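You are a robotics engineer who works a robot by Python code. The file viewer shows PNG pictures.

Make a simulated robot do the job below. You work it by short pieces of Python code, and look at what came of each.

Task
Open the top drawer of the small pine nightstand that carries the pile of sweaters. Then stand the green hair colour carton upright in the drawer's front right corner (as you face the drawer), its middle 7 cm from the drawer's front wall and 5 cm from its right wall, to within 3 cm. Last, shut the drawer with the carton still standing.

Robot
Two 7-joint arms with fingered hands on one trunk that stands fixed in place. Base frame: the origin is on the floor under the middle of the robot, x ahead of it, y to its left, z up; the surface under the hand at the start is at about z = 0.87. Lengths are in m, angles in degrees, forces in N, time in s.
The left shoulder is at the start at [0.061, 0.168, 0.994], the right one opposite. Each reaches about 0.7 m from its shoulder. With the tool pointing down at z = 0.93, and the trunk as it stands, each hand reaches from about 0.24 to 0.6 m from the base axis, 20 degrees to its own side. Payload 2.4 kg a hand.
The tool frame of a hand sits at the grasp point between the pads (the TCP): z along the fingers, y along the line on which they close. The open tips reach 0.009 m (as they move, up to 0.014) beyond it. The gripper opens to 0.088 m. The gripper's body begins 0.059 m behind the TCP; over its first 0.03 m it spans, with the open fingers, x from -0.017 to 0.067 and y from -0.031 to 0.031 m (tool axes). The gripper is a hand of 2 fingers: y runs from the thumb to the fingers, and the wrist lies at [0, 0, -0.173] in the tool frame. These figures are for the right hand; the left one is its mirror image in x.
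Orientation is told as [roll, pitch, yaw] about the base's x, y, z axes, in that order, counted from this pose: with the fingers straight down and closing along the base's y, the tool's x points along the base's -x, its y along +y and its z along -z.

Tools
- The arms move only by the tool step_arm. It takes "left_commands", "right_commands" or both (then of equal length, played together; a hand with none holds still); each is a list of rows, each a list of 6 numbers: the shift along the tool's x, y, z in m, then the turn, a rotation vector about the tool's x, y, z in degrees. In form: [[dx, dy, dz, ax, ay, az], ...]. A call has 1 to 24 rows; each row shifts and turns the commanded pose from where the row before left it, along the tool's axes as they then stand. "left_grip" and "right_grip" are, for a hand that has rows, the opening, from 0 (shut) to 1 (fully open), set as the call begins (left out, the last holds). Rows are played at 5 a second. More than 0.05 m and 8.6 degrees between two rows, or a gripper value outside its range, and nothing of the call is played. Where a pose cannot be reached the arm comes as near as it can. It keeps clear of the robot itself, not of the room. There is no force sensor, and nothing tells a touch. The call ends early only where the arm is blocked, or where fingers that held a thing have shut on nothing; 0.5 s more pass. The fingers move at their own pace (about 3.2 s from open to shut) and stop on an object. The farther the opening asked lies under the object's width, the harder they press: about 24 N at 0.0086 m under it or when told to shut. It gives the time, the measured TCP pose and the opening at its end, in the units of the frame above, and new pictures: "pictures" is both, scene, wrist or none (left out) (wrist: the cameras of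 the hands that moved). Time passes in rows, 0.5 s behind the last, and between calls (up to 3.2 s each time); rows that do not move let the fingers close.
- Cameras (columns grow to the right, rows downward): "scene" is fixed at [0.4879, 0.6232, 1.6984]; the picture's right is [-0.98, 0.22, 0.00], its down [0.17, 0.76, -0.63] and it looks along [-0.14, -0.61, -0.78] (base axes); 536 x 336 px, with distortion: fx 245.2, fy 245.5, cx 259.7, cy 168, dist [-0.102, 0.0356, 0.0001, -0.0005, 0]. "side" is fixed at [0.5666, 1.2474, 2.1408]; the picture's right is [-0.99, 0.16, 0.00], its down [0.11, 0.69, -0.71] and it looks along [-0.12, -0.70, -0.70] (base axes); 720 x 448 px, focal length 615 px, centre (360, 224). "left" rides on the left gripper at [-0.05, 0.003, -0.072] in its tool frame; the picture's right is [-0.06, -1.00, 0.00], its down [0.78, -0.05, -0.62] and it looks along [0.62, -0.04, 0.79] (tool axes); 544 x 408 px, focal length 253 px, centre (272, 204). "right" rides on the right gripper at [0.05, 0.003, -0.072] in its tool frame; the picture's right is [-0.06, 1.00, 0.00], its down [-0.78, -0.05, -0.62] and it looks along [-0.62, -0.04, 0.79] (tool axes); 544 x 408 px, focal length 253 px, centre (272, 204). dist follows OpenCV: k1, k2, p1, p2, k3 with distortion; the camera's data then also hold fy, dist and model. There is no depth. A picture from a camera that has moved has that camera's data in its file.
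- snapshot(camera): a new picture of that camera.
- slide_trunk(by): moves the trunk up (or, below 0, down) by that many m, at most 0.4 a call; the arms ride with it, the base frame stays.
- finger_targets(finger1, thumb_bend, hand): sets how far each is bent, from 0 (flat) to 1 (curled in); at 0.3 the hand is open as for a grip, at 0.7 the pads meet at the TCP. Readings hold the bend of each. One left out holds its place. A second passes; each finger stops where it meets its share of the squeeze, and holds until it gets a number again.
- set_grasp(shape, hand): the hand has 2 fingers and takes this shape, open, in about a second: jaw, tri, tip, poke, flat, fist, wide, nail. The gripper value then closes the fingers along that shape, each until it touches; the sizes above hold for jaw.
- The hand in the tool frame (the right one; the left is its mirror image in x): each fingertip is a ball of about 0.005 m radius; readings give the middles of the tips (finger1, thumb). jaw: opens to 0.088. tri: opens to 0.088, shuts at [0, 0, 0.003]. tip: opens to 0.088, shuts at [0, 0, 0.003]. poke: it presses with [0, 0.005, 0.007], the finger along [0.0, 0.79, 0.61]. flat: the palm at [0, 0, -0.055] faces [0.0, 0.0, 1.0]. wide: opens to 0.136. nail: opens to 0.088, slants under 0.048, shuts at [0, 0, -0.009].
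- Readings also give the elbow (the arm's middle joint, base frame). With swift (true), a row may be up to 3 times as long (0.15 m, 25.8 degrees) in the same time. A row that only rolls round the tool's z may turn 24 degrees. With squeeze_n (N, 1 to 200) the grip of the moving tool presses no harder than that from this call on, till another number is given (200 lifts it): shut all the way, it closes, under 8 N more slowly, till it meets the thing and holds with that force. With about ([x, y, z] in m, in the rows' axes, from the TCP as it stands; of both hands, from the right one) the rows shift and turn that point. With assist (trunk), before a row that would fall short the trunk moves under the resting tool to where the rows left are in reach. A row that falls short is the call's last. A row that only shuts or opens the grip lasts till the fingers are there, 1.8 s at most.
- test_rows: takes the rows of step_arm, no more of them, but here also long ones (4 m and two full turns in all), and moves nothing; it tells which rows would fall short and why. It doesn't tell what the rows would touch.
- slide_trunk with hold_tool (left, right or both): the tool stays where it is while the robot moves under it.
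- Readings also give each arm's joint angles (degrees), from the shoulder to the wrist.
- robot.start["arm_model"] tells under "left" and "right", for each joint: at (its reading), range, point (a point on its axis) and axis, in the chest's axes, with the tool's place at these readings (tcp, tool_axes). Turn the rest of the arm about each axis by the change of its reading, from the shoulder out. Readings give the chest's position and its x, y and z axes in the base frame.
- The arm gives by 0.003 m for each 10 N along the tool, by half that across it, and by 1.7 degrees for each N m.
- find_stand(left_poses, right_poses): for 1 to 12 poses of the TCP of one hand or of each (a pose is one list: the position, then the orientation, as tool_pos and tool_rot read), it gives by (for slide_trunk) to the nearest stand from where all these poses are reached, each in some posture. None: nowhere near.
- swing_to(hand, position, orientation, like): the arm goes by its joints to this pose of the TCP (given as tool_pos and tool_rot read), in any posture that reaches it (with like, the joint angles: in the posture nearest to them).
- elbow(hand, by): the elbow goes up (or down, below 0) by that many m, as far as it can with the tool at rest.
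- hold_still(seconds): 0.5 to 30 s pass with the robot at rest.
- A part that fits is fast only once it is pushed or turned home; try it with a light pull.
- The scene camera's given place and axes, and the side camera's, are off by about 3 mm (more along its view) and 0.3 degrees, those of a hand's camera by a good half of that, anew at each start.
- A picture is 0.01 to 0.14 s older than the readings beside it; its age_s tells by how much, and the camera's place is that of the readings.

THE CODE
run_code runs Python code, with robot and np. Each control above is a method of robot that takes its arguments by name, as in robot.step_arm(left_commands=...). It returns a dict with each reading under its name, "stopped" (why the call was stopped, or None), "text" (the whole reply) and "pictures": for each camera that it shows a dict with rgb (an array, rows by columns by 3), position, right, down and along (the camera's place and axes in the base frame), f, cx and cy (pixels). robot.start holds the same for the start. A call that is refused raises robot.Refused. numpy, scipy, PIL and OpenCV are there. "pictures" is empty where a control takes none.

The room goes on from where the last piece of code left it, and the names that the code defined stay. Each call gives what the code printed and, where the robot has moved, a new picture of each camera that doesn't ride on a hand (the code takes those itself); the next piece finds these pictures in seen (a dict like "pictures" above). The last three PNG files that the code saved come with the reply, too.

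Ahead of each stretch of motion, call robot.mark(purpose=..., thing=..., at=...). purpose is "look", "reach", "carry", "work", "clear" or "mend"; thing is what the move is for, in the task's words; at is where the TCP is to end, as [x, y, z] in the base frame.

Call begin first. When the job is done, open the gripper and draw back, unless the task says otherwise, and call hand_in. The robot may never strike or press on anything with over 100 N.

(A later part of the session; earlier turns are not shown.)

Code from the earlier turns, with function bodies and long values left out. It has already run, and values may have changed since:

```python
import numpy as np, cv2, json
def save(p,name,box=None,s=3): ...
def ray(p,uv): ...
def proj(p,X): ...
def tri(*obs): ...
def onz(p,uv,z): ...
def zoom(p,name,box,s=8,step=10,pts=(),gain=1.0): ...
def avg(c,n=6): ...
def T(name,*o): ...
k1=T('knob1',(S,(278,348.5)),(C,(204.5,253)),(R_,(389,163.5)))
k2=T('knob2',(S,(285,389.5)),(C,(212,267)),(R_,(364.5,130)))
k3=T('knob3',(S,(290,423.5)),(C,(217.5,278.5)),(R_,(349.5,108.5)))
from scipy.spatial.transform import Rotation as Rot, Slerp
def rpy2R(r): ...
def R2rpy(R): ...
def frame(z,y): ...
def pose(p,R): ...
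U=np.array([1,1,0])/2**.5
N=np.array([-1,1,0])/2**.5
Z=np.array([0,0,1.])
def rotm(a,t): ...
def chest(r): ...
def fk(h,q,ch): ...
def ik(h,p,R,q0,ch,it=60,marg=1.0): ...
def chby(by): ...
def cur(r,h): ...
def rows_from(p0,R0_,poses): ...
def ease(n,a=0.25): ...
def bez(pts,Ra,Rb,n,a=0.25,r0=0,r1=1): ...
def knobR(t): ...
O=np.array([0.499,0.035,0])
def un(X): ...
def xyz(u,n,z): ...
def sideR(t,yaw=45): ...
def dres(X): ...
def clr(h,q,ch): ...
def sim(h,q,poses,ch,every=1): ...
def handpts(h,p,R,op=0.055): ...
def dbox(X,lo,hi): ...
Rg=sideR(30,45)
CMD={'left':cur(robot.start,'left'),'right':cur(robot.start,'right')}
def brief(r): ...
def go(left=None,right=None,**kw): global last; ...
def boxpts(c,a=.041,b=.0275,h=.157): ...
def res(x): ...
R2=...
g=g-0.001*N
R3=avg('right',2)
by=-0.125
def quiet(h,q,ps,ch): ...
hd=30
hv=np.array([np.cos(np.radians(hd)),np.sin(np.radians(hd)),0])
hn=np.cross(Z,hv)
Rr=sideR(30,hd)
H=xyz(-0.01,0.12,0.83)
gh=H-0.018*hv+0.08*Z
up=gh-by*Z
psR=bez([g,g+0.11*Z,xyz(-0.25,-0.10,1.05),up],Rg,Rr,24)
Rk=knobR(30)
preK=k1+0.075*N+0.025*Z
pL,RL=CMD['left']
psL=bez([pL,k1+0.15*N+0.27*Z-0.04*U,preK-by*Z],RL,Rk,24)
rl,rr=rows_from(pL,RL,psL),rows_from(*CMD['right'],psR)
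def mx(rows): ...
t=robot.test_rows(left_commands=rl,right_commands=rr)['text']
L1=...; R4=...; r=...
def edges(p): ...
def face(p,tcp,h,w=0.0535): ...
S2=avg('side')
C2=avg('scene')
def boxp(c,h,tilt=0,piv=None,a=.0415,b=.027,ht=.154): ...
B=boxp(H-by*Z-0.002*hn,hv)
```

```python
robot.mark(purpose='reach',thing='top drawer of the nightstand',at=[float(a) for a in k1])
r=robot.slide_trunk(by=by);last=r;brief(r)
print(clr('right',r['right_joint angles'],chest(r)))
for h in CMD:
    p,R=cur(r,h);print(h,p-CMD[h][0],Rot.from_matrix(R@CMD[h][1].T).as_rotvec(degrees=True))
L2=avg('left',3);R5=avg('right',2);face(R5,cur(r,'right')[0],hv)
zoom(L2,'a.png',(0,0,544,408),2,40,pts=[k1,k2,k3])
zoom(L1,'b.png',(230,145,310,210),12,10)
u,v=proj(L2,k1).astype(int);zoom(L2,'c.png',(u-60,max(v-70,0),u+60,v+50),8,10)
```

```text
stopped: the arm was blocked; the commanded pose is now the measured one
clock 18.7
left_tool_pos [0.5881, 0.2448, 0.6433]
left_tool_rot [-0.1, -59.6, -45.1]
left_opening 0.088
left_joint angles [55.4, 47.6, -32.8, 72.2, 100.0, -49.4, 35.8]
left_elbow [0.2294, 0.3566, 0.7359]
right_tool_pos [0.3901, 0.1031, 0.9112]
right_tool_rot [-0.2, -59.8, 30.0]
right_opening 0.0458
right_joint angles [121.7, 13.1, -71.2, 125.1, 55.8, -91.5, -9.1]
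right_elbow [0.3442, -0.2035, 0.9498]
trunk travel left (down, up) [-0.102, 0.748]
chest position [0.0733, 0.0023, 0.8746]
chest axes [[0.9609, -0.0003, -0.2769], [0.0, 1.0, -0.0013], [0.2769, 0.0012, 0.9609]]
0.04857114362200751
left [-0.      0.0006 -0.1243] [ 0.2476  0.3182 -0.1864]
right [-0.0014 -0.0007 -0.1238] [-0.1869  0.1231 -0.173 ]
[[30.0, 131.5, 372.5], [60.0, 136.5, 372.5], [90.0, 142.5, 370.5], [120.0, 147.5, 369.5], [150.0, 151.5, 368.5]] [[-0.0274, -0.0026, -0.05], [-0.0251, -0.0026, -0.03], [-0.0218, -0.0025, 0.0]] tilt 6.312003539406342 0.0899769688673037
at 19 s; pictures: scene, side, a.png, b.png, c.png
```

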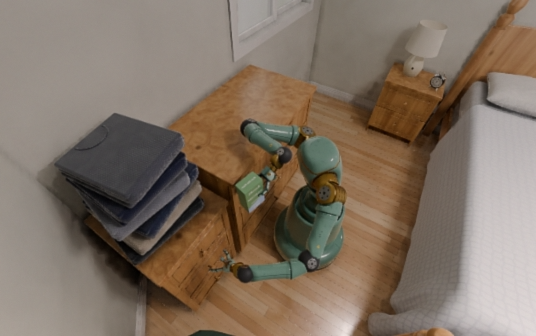

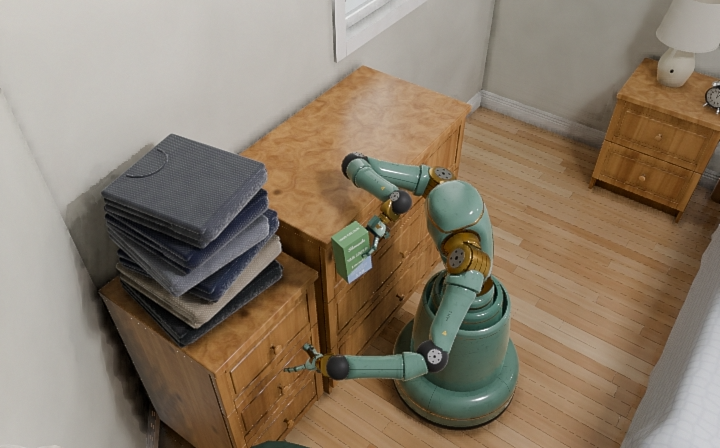

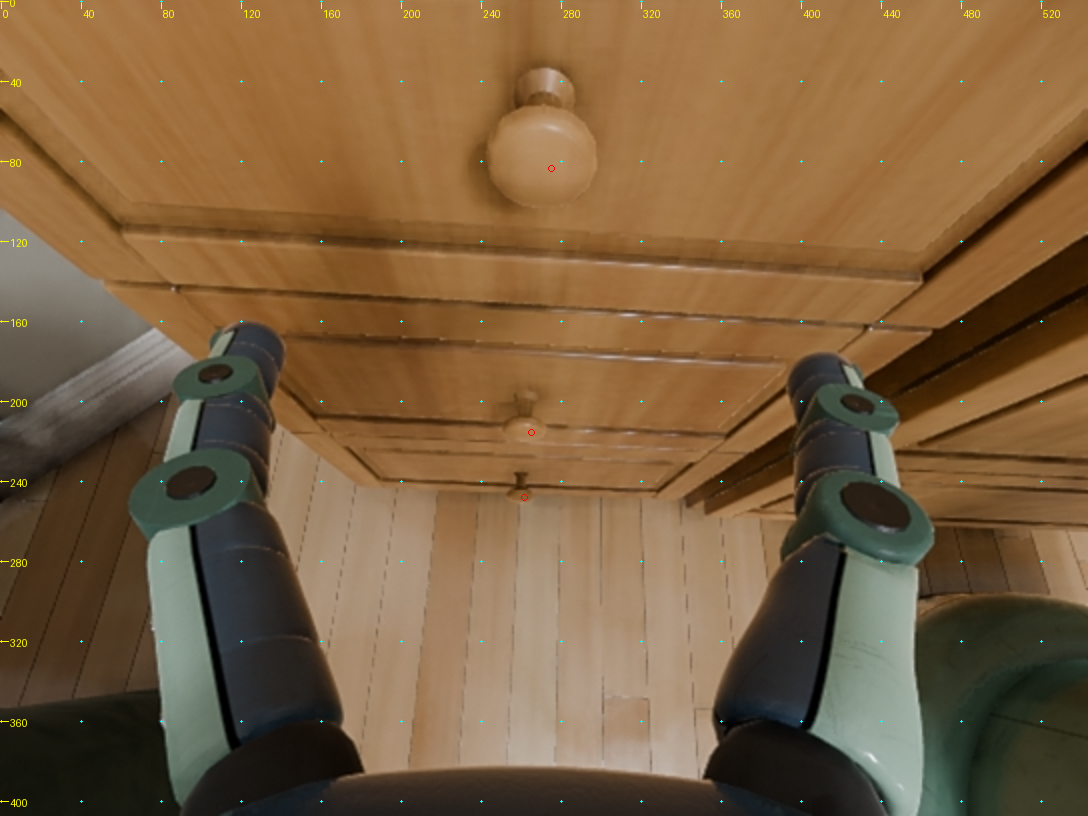

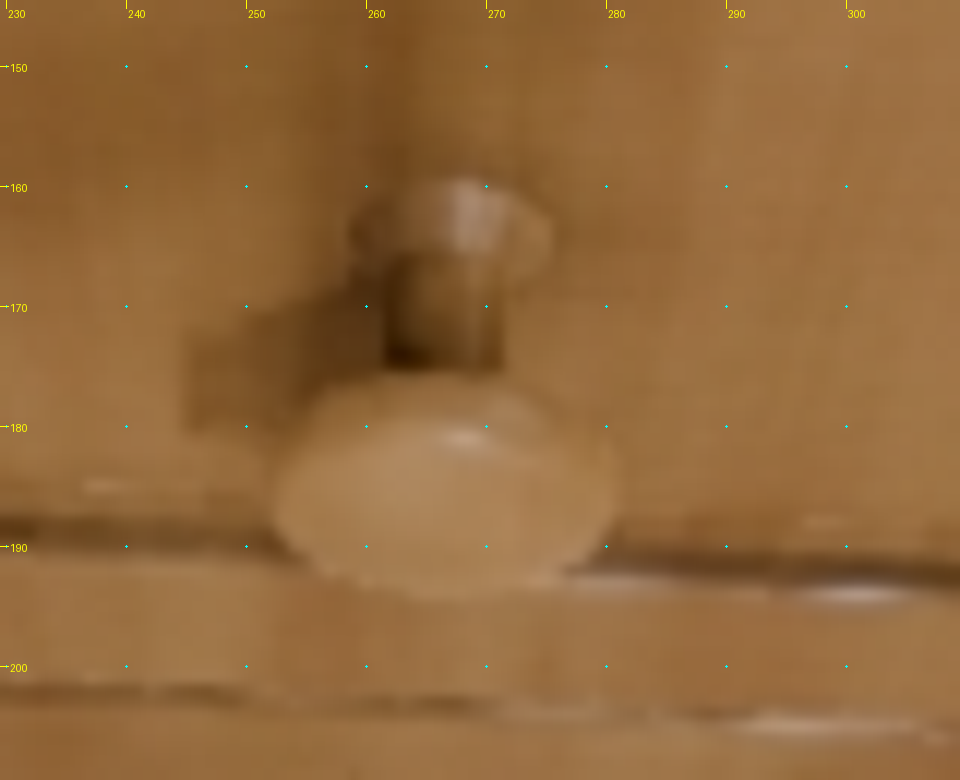

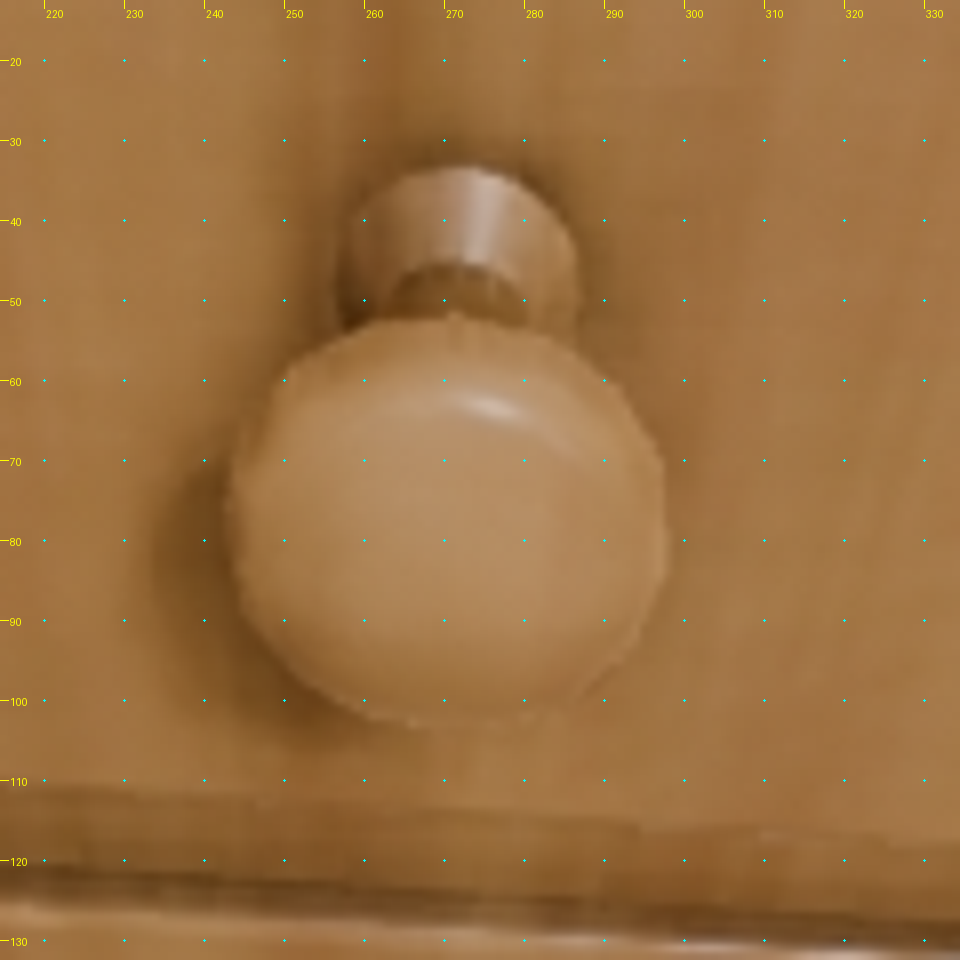

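```python
print(r['text'])
for h in CMD: CMD[h]=cur(r,h)
print(fk('right',r['right_joint angles'],chest(r))[2])
S3=avg('side');C3=avg('scene')
zoom(S3,'a.png',(320,130,500,290),6,20);zoom(C3,'b.png',(225,105,345,215),8,20)
```

```text
clock: 18.7
left_tool_pos: [0.5881, 0.2448, 0.6433]
left_tool_rot: [-0.1, -59.6, -45.1]
left_opening: 0.088
left_shape: jaw
left_bend: [0.3, 0.3]
left_fingertips: [[0.0001, 0.0495, 0.0031], [-0.0005, -0.0495, 0.0028]]
left_joint angles: [55.4, 47.6, -32.8, 72.2, 100.0, -49.4, 35.8]
left_elbow: [0.2294, 0.3566, 0.7359]
right_tool_pos: [0.3901, 0.1031, 0.9112]
right_tool_rot: [-0.2, -59.8, 30.0]
right_opening: 0.0458
right_shape: jaw
right_bend: [0.5, 0.49]
right_fingertips: [[-0.0002, 0.0269, 0.003], [0.0001, -0.0313, 0.0028]]
right_joint angles: [121.7, 13.1, -71.2, 125.1, 55.8, -91.5, -9.1]
right_elbow: [0.3442, -0.2035, 0.9498]
trunk travel left (down, up): [-0.102, 0.748]
chest position: [0.0733, 0.0023, 0.8746]
chest axes: [[0.9609, -0.0003, -0.2769], [0.0, 1.0, -0.0013], [0.2769, 0.0012, 0.9609]]
stopped: the arm was blocked; the commanded pose is now the measured one
[[ 0.0892 -0.1019  0.87  ]
 [ 0.0892 -0.166   0.8701]
 [ 0.1653 -0.1844  0.8917]
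 [ 0.346  -0.2019  0.952 ]
 [ 0.3335 -0.1217  0.9757]
 [ 0.2586  0.0284  1.0009]
 [ 0.2999  0.0521  0.9734]]
at 19 s; pictures: a.png, b.png
```

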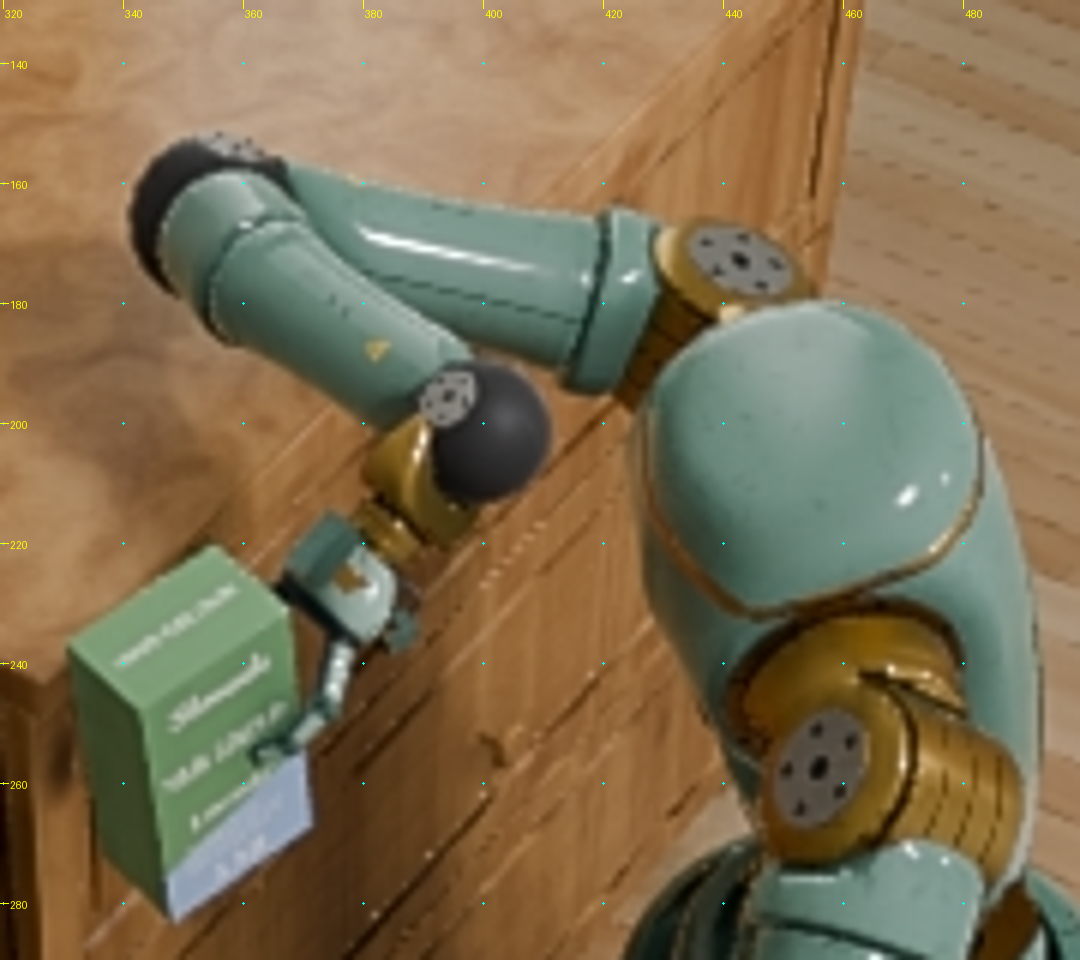

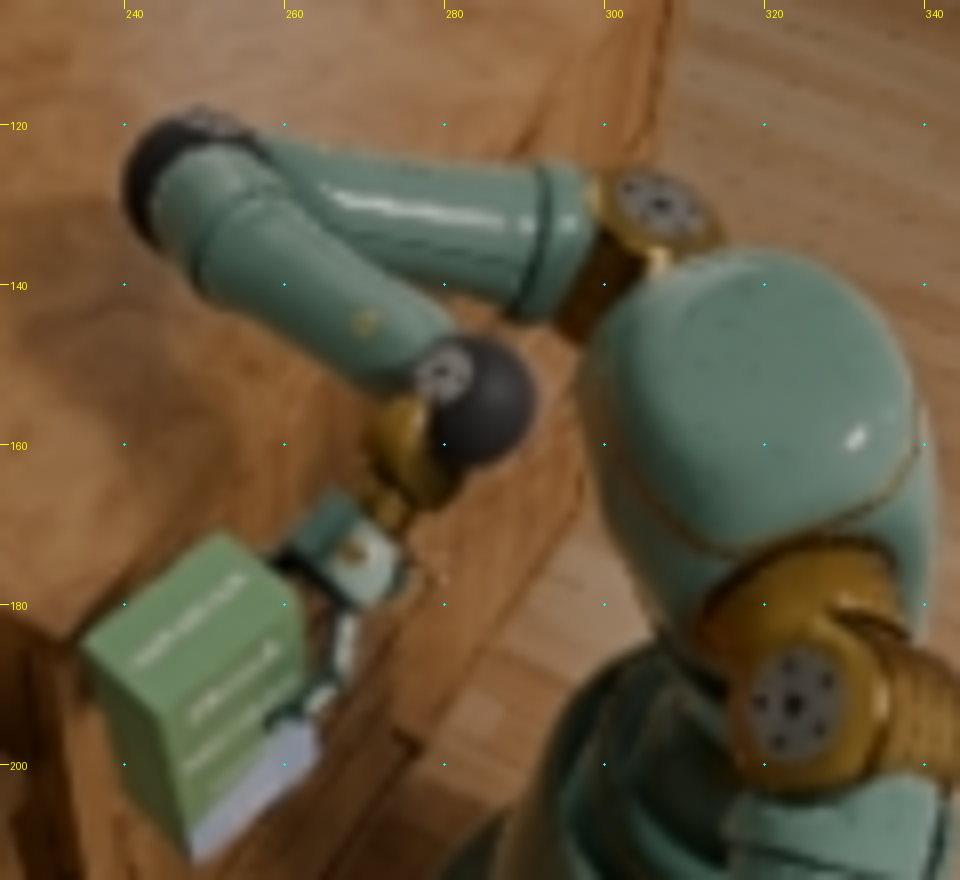

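```python
robot.mark(purpose='mend',thing='right elbow clear of the dresser',at=[float(a) for a in CMD['right'][0]])
r=robot.elbow(hand='right',by=0.085);last=r;brief(r)
print(clr('right',r['right_joint angles'],chest(r)))
R5=avg('right',2);face(R5,cur(r,'right')[0],hv)
kh=T('head',(L1,(266.7,185.5)),(L2,(270.3,78)));print(un(kh))
kb=T('base',(L1,(267,164.3)),(L2,(271.7,47.5)));print(un(kb))
print('dia',55/253.3*((kh-L2['position'])@L2['along']),28.7/253.3*((kh-L1['position'])@L1['along']),'stem',10/253.3*((kh-L1['position'])@L1['along']))
def onn(p,uv,n):
    o,d=ray(p,uv);return o+d*(n-(o-O)@N)/(d@N)
for n in (-0.012,-0.018):
    print([un(onn(L2,uv,n)).round(3) for uv in [(52,140),(465,164.5)]],[un(onn(L1,uv,n)).round(3) for uv in [(10,69),(520,100)]])
print([un(onz(L1,uv,0.755)).round(3) for uv in [(5,25),(300,46),(540,64)]])
```

```text
stopped: None
clock 19.7
left_tool_pos [0.588, 0.2447, 0.6437]
left_tool_rot [-0.1, -59.6, -45.1]
left_opening 0.088
left_joint angles [56.3, 48.6, -34.8, 72.5, 101.4, -48.4, 35.9]
left_elbow [0.2311, 0.3607, 0.7393]
right_tool_pos [0.39, 0.103, 0.9111]
right_tool_rot [-0.2, -59.8, 30.0]
right_opening 0.0458
right_joint angles [145.4, 16.6, -91.3, 125.0, 65.1, -70.1, 3.0]
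right_elbow [0.2956, -0.2191, 1.036]
trunk travel left (down, up) [-0.102, 0.748]
chest position [0.0728, 0.0021, 0.8733]
chest axes [[0.9606, -0.0003, -0.2779], [0.0, 1.0, -0.0013], [0.2779, 0.0013, 0.9606]]
0.08917476132754032
[[30.0, 132.5, 372.5], [60.0, 137.5, 372.5], [90.0, 142.5, 370.5], [120.0, 147.5, 369.5], [150.0, 152.5, 368.5]] [[-0.0271, -0.0025, -0.05], [-0.025, -0.0025, -0.03], [-0.0218, -0.0024, 0.0]] tilt 6.0602885726238975 0.035999045780591564
head [0.6443 0.1926 0.62  ] [array([0.4, 0. ]), array([-0.8, -0. ])]
[0.2142 0.0087 0.62  ]
base [0.6623 0.175  0.6184] [array([0.8, 0. ]), array([-1.3, -0.1])]
[ 0.2145 -0.0164  0.6184]
dia 0.0292197854391648 0.02848235943645821 stem 0.009924167051030735
[array([ 0.408, -0.012,  0.517]), array([ 0.018, -0.012,  0.515])] [array([ 0.378, -0.012,  0.724]), array([ 0.051, -0.012,  0.725])]
[array([ 0.417, -0.018,  0.508]), array([ 0.01 , -0.018,  0.505])] [array([ 0.386, -0.018,  0.718]), array([ 0.043, -0.018,  0.719])]
[array([ 0.351, -0.008,  0.755]), array([ 0.202, -0.007,  0.755]), array([ 0.072, -0.006,  0.755])]
at 20 s; pictures: scene, side
```

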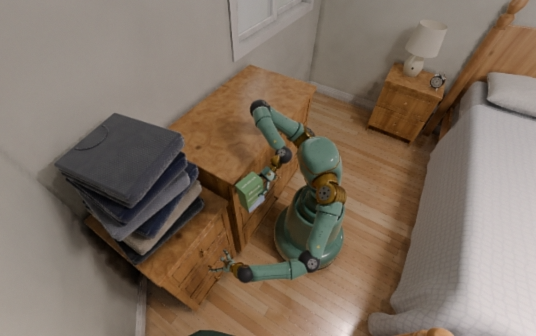

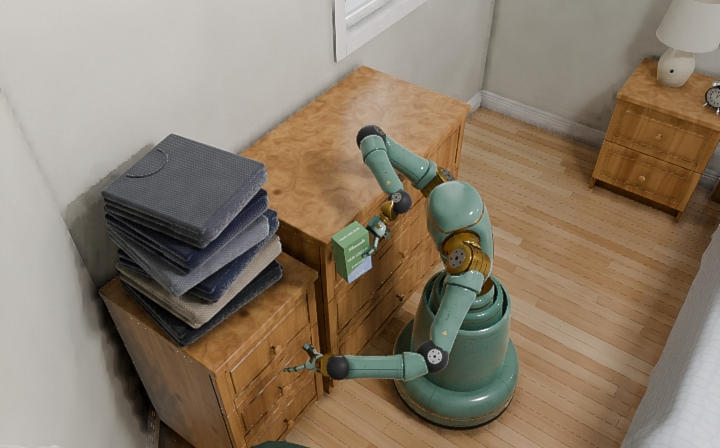

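```python
Rk=knobR(22);gk=xyz(0.2142,-0.0005,0.6205)
p0,R0c=CMD['left']
ps=bez([p0,gk+0.035*N+0.003*Z,gk],R0c,Rk,7,0.3)
t=robot.test_rows(left_commands=rows_from(p0,R0c,ps+[(gk+0.2*N,Rk)]))['text'];print(t)
if 'every row' in t:
    robot.mark(purpose='reach',thing='knob of the top drawer',at=[float(a) for a in gk])
    r=go(left=ps,left_grip=0.55)
    L3=avg('left',2);zoom(L3,'a.png',(0,0,544,408),2,40,pts=[kh,cur(r,'left')[0]])
    print(clr('right',r['right_joint angles'],chest(r)))
```

```text
every row is in reach
left fingertips at the last pose, as now bent (base frame): [[0.547, 0.36, 0.618], [0.477, 0.29, 0.618]]
stopped: None
clock 21.4
left_tool_pos [0.654, 0.1846, 0.6198]
left_tool_rot [0.6, -68.2, -45.5]
left_opening 0.0481
left_joint angles [64.6, 27.9, -31.6, 46.1, 104.4, -46.6, 16.0]
left_elbow [0.2871, 0.2841, 0.7213]
right_tool_pos [0.3902, 0.1028, 0.9111]
right_tool_rot [-0.2, -59.8, 30.0]
right_opening 0.0458
right_joint angles [145.4, 16.5, -91.1, 125.0, 65.1, -70.2, 2.9]
right_elbow [0.2964, -0.2177, 1.0352]
left joints allow a turn about the tool's z of [180.0, -160.0]
trunk travel left (down, up) [-0.102, 0.748]
chest position [0.0727, 0.0003, 0.8731]
chest axes [[0.9604, -0.0002, -0.2785], [0.0, 1.0, -0.0008], [0.2785, 0.0008, 0.9604]]
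>> left joints allow a turn about the tool's z of [180.0, -160.0]
left err [ 0.0032 -0.0015 -0.0007] [ 0.0155 -0.2997  0.0567]
0.08813763588281417
at 21 s; pictures: scene, side, a.png
```

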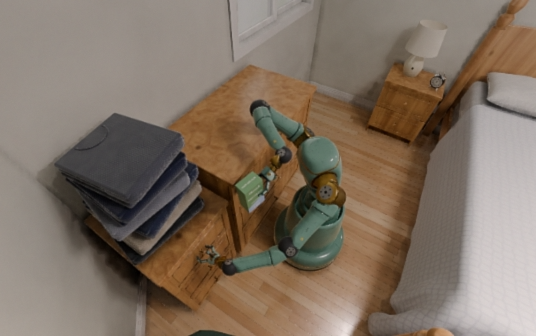

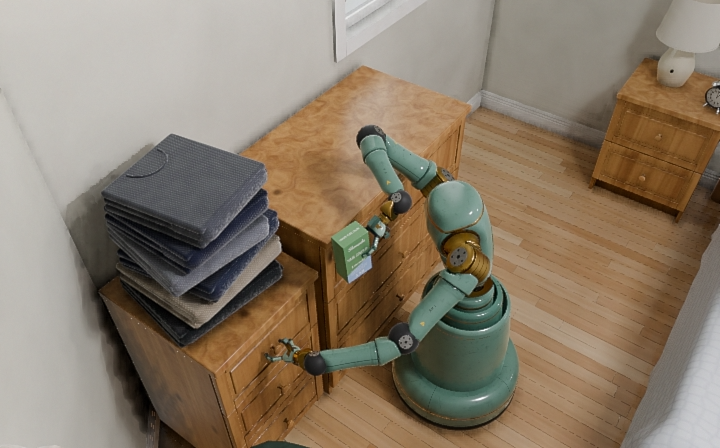

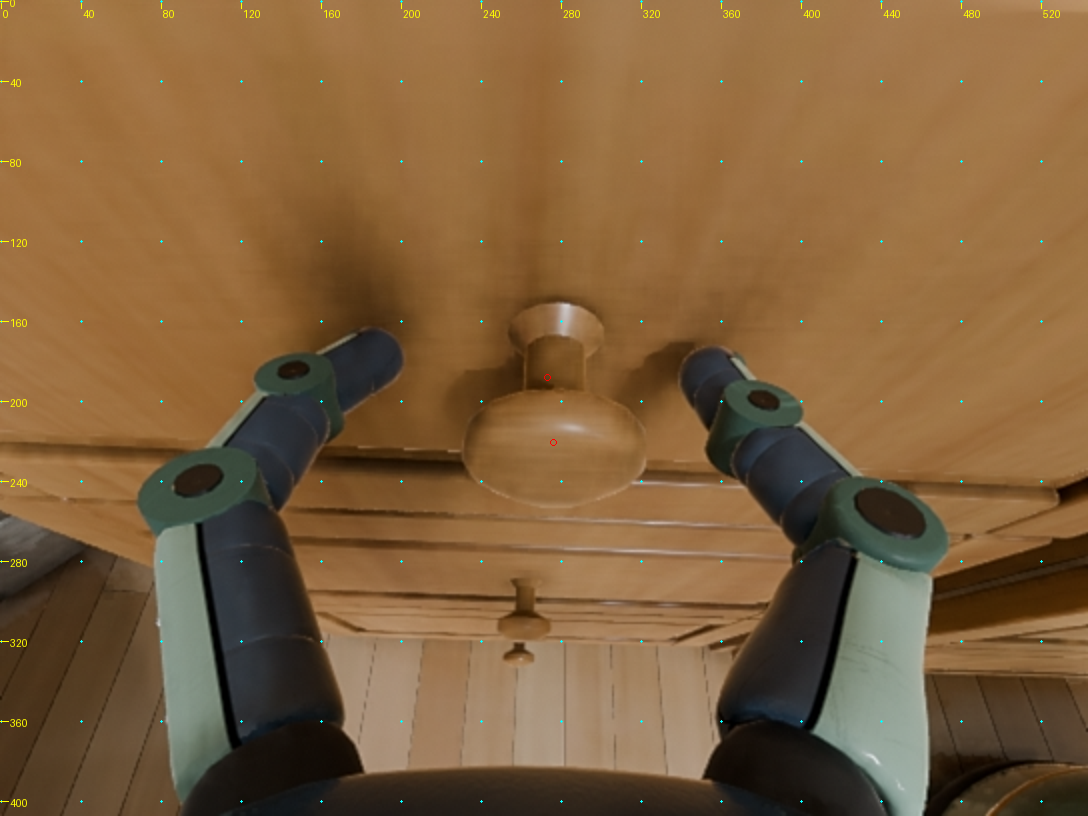

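```python
r=go(left=[(gk,Rk)],left_grip=0.0,squeeze_n=24)
print(r['left_fingertips'])
L4=avg('left',2);zoom(L4,'a.png',(0,0,544,408),2,40,pts=[kh])
s=robot.snapshot(camera='left');print(s['text'])
```

```text
stopped: None
clock 23.9
left_tool_pos [0.6556, 0.1833, 0.6215]
left_tool_rot [0.7, -68.4, -45.4]
left_opening 0.0111
left_joint angles [64.6, 27.9, -31.7, 46.4, 104.3, -46.2, 16.5]
left_elbow [0.2871, 0.2841, 0.7213]
right_tool_pos [0.3923, 0.1023, 0.9104]
right_tool_rot [-0.2, -59.8, 29.9]
right_opening 0.0458
right_joint angles [145.4, 16.5, -91.1, 125.0, 65.2, -70.3, 3.0]
right_elbow [0.294, -0.2199, 1.0398]
left joints allow a turn about the tool's z of [180.0, -160.0]
trunk travel left (down, up) [-0.102, 0.748]
chest position [0.073, -0.0, 0.8731]
chest axes [[0.9603, -0.0004, -0.2789], [0.0003, 1.0, -0.0005], [0.2789, 0.0004, 0.9603]]
>> left joints allow a turn about the tool's z of [180.0, -160.0]
left err [ 0.0048 -0.0028  0.001 ] [-0.1006 -0.4663  0.2499]
[[0.0001, 0.0036, 0.0026], [-0.0003, -0.0136, 0.0025]]
taken
at 24 s; pictures: scene, side, a.png
```

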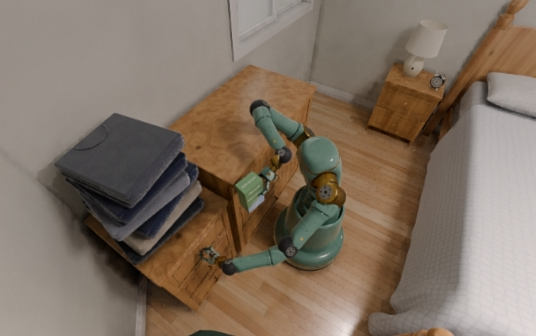

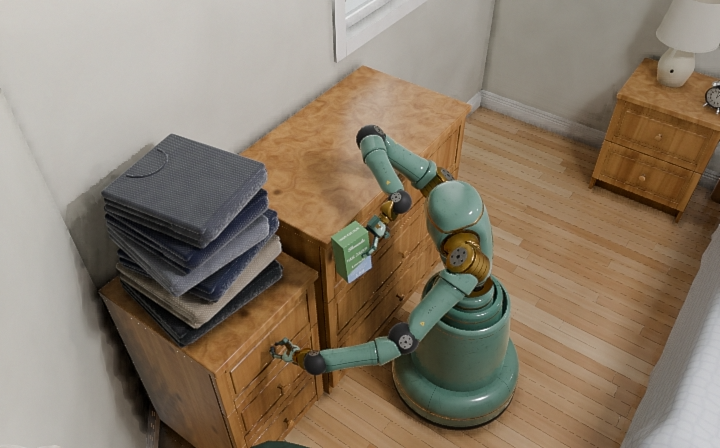

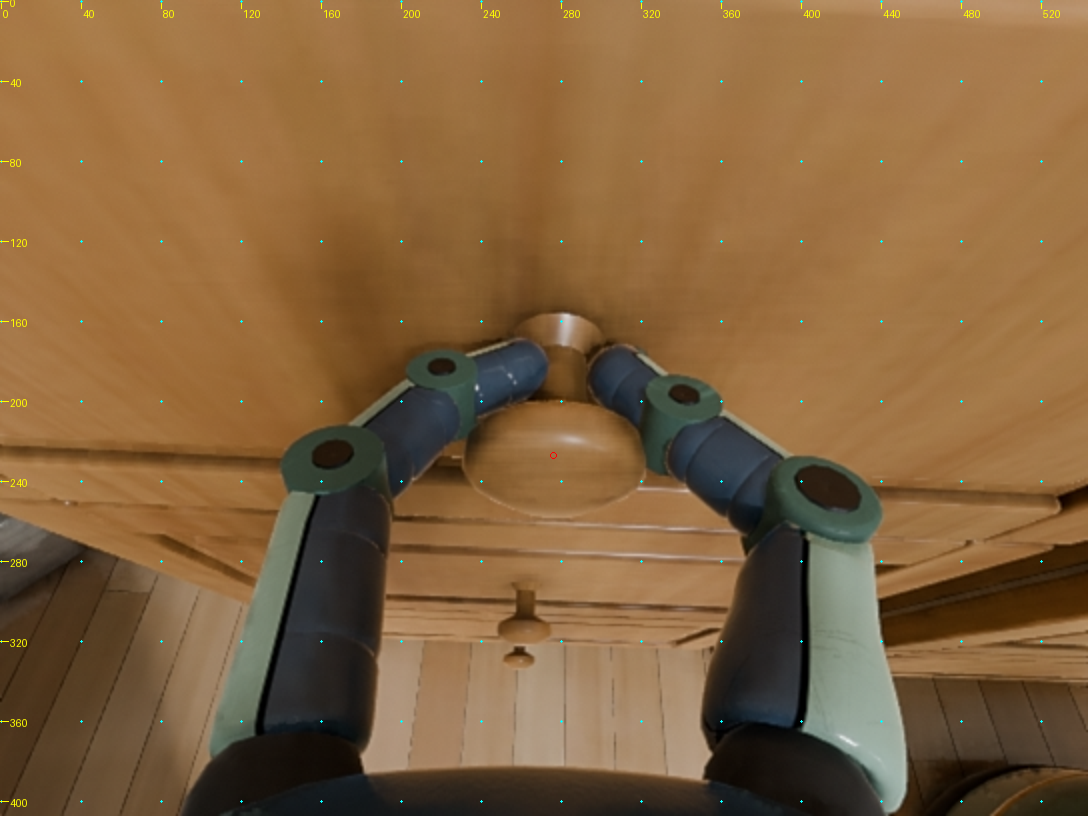

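```python
D=0.20
ps=bez([gk,gk+D*N],Rk,Rk,18,0.3)
robot.mark(purpose='work',thing='top drawer of the nightstand',at=[float(a) for a in gk+D*N])
r=go(left=ps);print(r['left_fingertips'],clr('right',r['right_joint angles'],chest(r)))
L5=avg('left',2);zoom(L5,'a.png',(0,0,544,408),2,40,pts=[kh+D*N])
S4=avg('side');C4=avg('scene')
zoom(S4,'b.png',(200,250,400,448),5,10,gain=1.4);zoom(C4,'c.png',(150,180,300,336),7,10,gain=1.4)
```

```text
stopped: None
clock 27.9
left_tool_pos [0.511, 0.326, 0.6218]
left_tool_rot [1.3, -68.5, -45.2]
left_opening 0.0101
left_joint angles [28.8, 55.9, -11.5, 75.4, 123.1, -50.9, 11.2]
left_elbow [0.1505, 0.3894, 0.723]
right_tool_pos [0.3924, 0.102, 0.9102]
right_tool_rot [-0.2, -59.8, 29.9]
right_opening 0.0458
right_joint angles [145.1, 16.6, -91.4, 125.1, 64.8, -70.1, 3.0]
right_elbow [0.294, -0.2199, 1.0398]
left joints allow a turn about the tool's z of [190.0, -180.0]
trunk travel left (down, up) [-0.102, 0.748]
chest position [0.0723, 0.0009, 0.8739]
chest axes [[0.9608, -0.0001, -0.2772], [0.0, 1.0, -0.0005], [0.2772, 0.0004, 0.9608]]
>> left joints allow a turn about the tool's z of [190.0, -180.0]
left err [ 0.0016 -0.0015  0.0013] [-0.0141 -0.6941  1.0075]
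[[0.0001, 0.0036, 0.0026], [-0.0001, -0.0121, 0.0008]] 0.0887044292240713
at 28 s; pictures: scene, side, a.png, b.png, c.png
```

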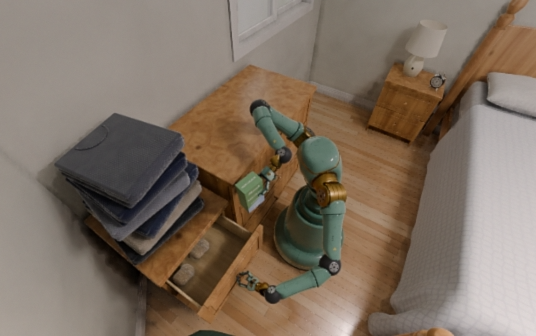

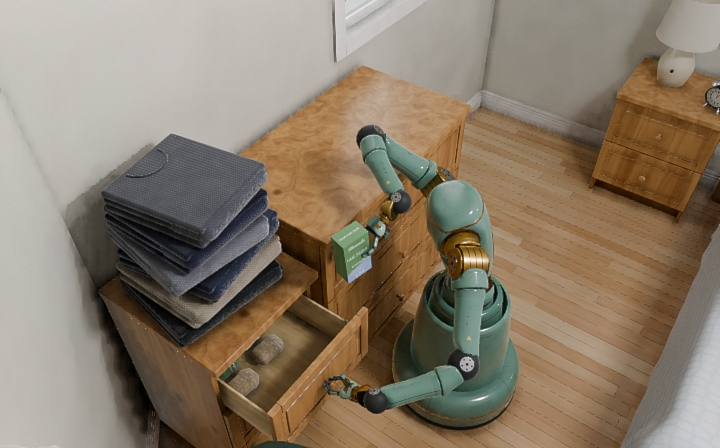

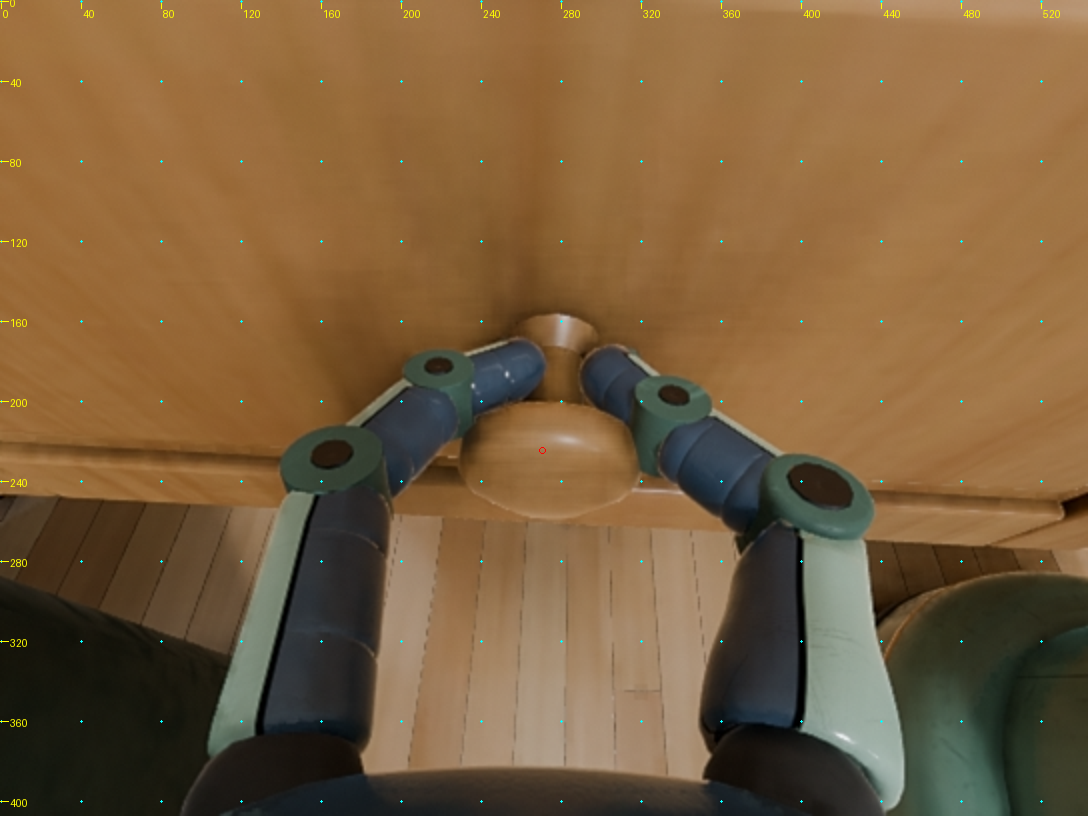

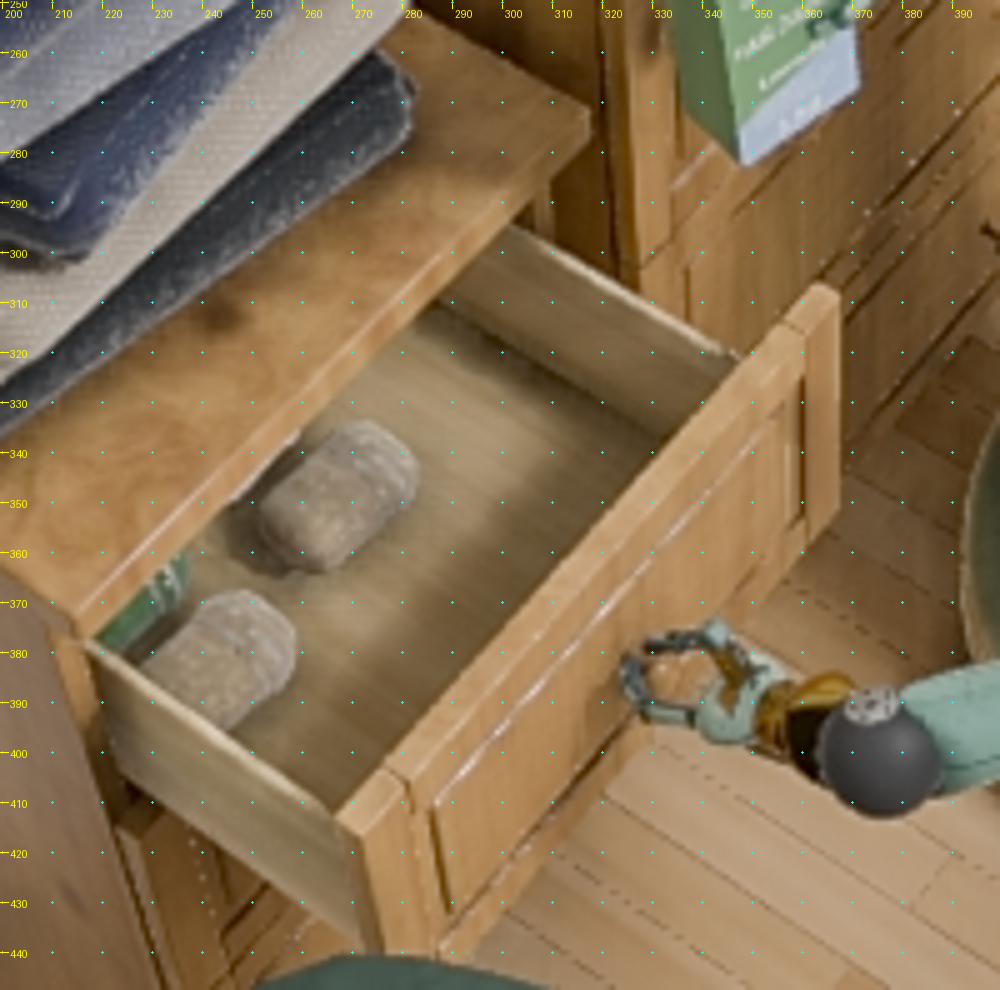

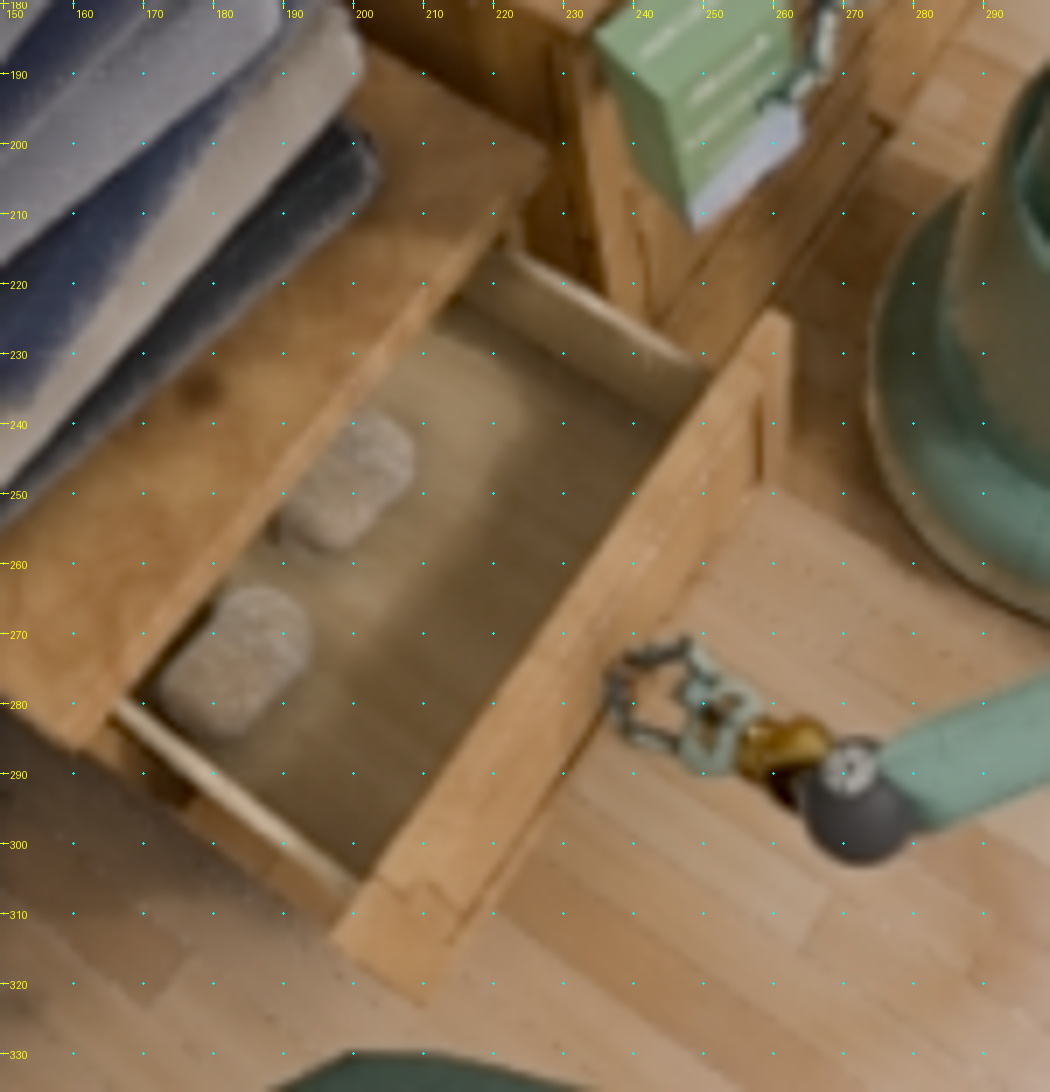

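```python
print(un(T('front top R outer',(S4,(367.5,308.5)),(C4,(262.5,225.5)))))
print(un(T('front top R inner',(S4,(363,306)),(C4,(259.5,223.3)))))
print(un(T('front top L inner',(S4,(266.5,413)),(C4,(196.5,313.5)))))
for z in (0.60,0.62,0.64,0.66,0.68):
    print(z,[un(onz(p,uv,z))[:2].round(3) for p,uv in [(S4,(304,296.5)),(S4,(343,319.5)),(C4,(224,216.8)),(C4,(246,230.5)),(S4,(220,380)),(S4,(262,411)),(C4,(168,281)),(C4,(198,305))]])
def onu(p,uv,u):
    o,d=ray(p,uv);return o+d*(u-(o-O)@U)/(d@U)
for u in (0.04,0.045,0.05):
    print(u,[un(onu(p,uv,u)).round(3) for p,uv in [(S4,(290,311.5)),(S4,(325,334)),(C4,(217,223.5)),(C4,(240,238.5))]])
# carton in the right hand
def cartonfit(x):
    c=x[:3];Rc=rotm(Z,np.radians(x[3]))@rotm(np.array([0,1.,0]),np.radians(x[4]));return c,Rc
pr=(np.array([0.3901,0.103,0.9111])+np.array([0.3924,0.102,0.9102]))/2
Rt=rotm(hn,np.radians(6.3));piv=pr+0.003*Rr[:,2]
cm=piv+Rt@(pr+0.018*hv-0.0025*hn-0.003*Z-piv);Rc=Rt@np.c_[hv,hn,Z]
def cpts(cm,Rc): return [cm+Rc@np.array([i*.0415,j*.027,k*.077]) for i in(-1,1) for j in(-1,1) for k in(-1,1)]
zoom(S4,'a.png',(315,195,415,295),10,10,pts=cpts(cm,Rc));zoom(C4,'b.png',(220,150,300,230),12,10,pts=cpts(cm,Rc))
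gl=cm+Rc[:,2]*(0.077-0.024);Rh=frame(-Rc[:,2],-hn)
preH=gl+0.075*hv+0.012*Z
p0,R0c=CMD['left']
ps=bez([p0,p0+0.10*N,p0+0.09*N+0.2*Z,preH+0.06*hv+0.0*Z,preH],R0c,Rh,22,0.2,0.06,1)
sim('left',last['left_joint angles'],ps+[(gl,Rh)],chest(last))
def dcart(X):
    d=np.abs(Rc.T@(X-cm))-[.0415,.027,.077];return np.linalg.norm(np.maximum(d,0)) if d.max()>0 else d.max()
print([round(float(min(dbox(X,[0.01,0.165,0.5],[0.42,0.19,0.73]) for X in handpts('left',p,R))),3) for p,R in ps])
print([round(float(min(dcart(X) for X in handpts('left',p,R))),3) for p,R in ps])
rows=rows_from(p0,R0c,ps);print(mx(rows))
print(robot.test_rows(left_commands=rows_from(p0,R0c,ps+[(gl,Rh)]))['text'])
```

```text
front top R outer [0.3705 0.1687 0.7248] [array([-0.6,  0.1]), array([ 0.4, -0.1])]
[0.0036 0.1854 0.7248]
front top R inner [0.3805 0.1524 0.7181] [array([-0.5,  0. ]), array([ 0.3, -0.1])]
[-0.0008  0.1668  0.7181]
front top L inner [0.6753 0.4533 0.7306] [array([-0.8, -0.2]), array([0.6, 0.1])]
[0.4204 0.1712 0.7306]
0.6 [array([ 0.002, -0.06 ]), array([0.002, 0.095]), array([ 0.016, -0.034]), array([0.018, 0.1  ]), array([ 0.376, -0.062]), array([0.377, 0.1  ]), array([ 0.395, -0.051]), array([0.396, 0.12 ])]
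0.62 [array([ 0.014, -0.049]), array([0.013, 0.104]), array([ 0.023, -0.025]), array([0.025, 0.106]), array([ 0.382, -0.05 ]), array([0.384, 0.11 ]), array([ 0.395, -0.042]), array([0.396, 0.125])]
0.64 [array([ 0.025, -0.038]), array([0.025, 0.113]), array([ 0.03 , -0.017]), array([0.032, 0.112]), array([ 0.389, -0.039]), array([0.391, 0.119]), array([ 0.395, -0.033]), array([0.396, 0.131])]
0.66 [array([ 0.037, -0.027]), array([0.037, 0.123]), array([ 0.037, -0.009]), array([0.039, 0.118]), array([ 0.396, -0.028]), array([0.398, 0.128]), array([ 0.395, -0.025]), array([0.396, 0.136])]
0.68 [array([ 0.049, -0.015]), array([0.049, 0.132]), array([ 0.044, -0.   ]), array([0.046, 0.124]), array([ 0.403, -0.016]), array([0.405, 0.137]), array([ 0.396, -0.016]), array([0.397, 0.142])]
0.04 [array([ 0.04 , -0.093,  0.537]), array([0.04 , 0.051, 0.531]), array([ 0.04 , -0.072,  0.524]), array([0.04 , 0.074, 0.515])]
0.045 [array([ 0.045, -0.088,  0.547]), array([0.045, 0.055, 0.541]), array([ 0.045, -0.066,  0.54 ]), array([0.045, 0.079, 0.531])]
0.05 [array([ 0.05 , -0.083,  0.556]), array([0.05, 0.06, 0.55]), array([ 0.05 , -0.059,  0.556]), array([0.05 , 0.083, 0.547])]
[0.506 0.331 0.621] [ 29.  56. -11.  73. 124. -53.  10.] 0.0 elb [0.15  0.389 0.724] clr 0.369
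[0.498 0.339 0.623] [ 27.  57. -10.  74. 125. -54.   9.] 0.0 elb [0.143 0.393 0.727] clr 0.369
[0.487 0.35  0.63 ] [ 24.  60.  -7.  75. 127. -56.   8.] 0.0 elb [0.136 0.4   0.735] clr 0.369
[0.476 0.359 0.648] [ 25.  63.  -7.  75. 127. -61.   6.] 0.0 elb [0.134 0.408 0.75 ] clr 0.369
[0.468 0.363 0.672] [ 27.  67.  -7.  75. 127. -67.   5.] 0.0 elb [0.137 0.415 0.767] clr 0.369
[0.465 0.362 0.697] [ 33.  69.  -9.  76. 125. -72.   5.] 0.0 elb [0.143 0.42  0.781] clr 0.369
[0.464 0.357 0.723] [ 40.  70. -12.  77. 122. -78.   6.] 0.0 elb [0.153 0.421 0.792] clr 0.369
[0.465 0.349 0.747] [ 50.  69. -16.  77. 118. -85.   7.] 0.0 elb [0.167 0.419 0.799] clr 0.369
[0.467 0.339 0.771] [ 60.  67. -19.  77. 113. -92.   7.] 0.0 elb [0.185 0.414 0.805] clr 0.369
[0.469 0.328 0.793] [ 69.  64. -23.  76. 109. -99.   8.] 0.0 elb [0.205 0.407 0.813] clr 0.369
[0.473 0.315 0.815] [  78.   60.  -26.   75.  106. -106.    7.] 0.0 elb [0.227 0.398 0.823] clr 0.369
[0.476 0.301 0.836] [  85.   56.  -29.   73.  102. -112.    6.] 0.0 elb [0.248 0.386 0.835] clr 0.369
[0.48  0.286 0.857] [  96.   55.  -40.   71.  104. -113.    4.] 0.0 elb [0.26  0.378 0.86 ] clr 0.369
[0.483 0.269 0.876] [ 107.   53.  -54.   68.  107. -113.    0.] 0.0 elb [0.269 0.37  0.89 ] clr 0.357
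[0.487 0.252 0.895] [ 118.   49.  -67.   65.  111. -113.   -4.] 0.0 elb [0.277 0.357 0.92 ] clr 0.344
[0.49  0.234 0.913] [ 127.   45.  -79.   61.  115. -113.   -9.] 0.0 elb [0.283 0.34  0.949] clr 0.331
[0.492 0.215 0.93 ] [ 134.   39.  -89.   57.  118. -114.  -14.] 0.0 elb [0.289 0.317 0.976] clr 0.319
[0.494 0.195 0.946] [ 140.   33.  -99.   53.  123. -114.  -21.] 0.0 elb [0.291 0.292 1.002] clr 0.308
[0.492 0.176 0.959] [ 145.   27. -108.   50.  128. -114.  -26.] 0.0 elb [0.291 0.267 1.021] clr 0.3
[0.488 0.162 0.967] [ 147.   23. -112.   49.  130. -114.  -29.] 0.0 elb [0.289 0.252 1.033] clr 0.294
[0.482 0.153 0.97 ] [ 149.   23. -113.   51.  130. -114.  -29.] 0.0 elb [0.286 0.248 1.038] clr 0.292
[0.478 0.15  0.971] [ 149.   23. -113.   53.  130. -114.  -29.] 0.0 elb [0.284 0.249 1.04 ] clr 0.292
[0.413 0.112 0.959] [ 156.   30. -110.   81.  137. -106.  -11.] 0.0 elb [0.254 0.283 1.052] clr 0.28
[0.002, 0.013, 0.027, 0.037, 0.039, 0.036, 0.029, 0.032, 0.042, 0.063, 0.086, 0.097, 0.11, 0.125, 0.142, 0.161, 0.18, 0.199, 0.214, 0.225, 0.23, 0.231]
[0.222, 0.226, 0.23, 0.229, 0.222, 0.212, 0.202, 0.192, 0.179, 0.167, 0.152, 0.133, 0.111, 0.09, 0.069, 0.054, 0.048, 0.049, 0.051, 0.045, 0.037, 0.034]
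(np.float64(0.025633850280907162), np.float64(6.750212542643325))
every row is in reach
left fingertips at the last pose, as now bent (base frame): [[0.414, 0.108, 0.954], [0.406, 0.122, 0.956]]
at 28 s; pictures: scene, side, a.png, b.png
```

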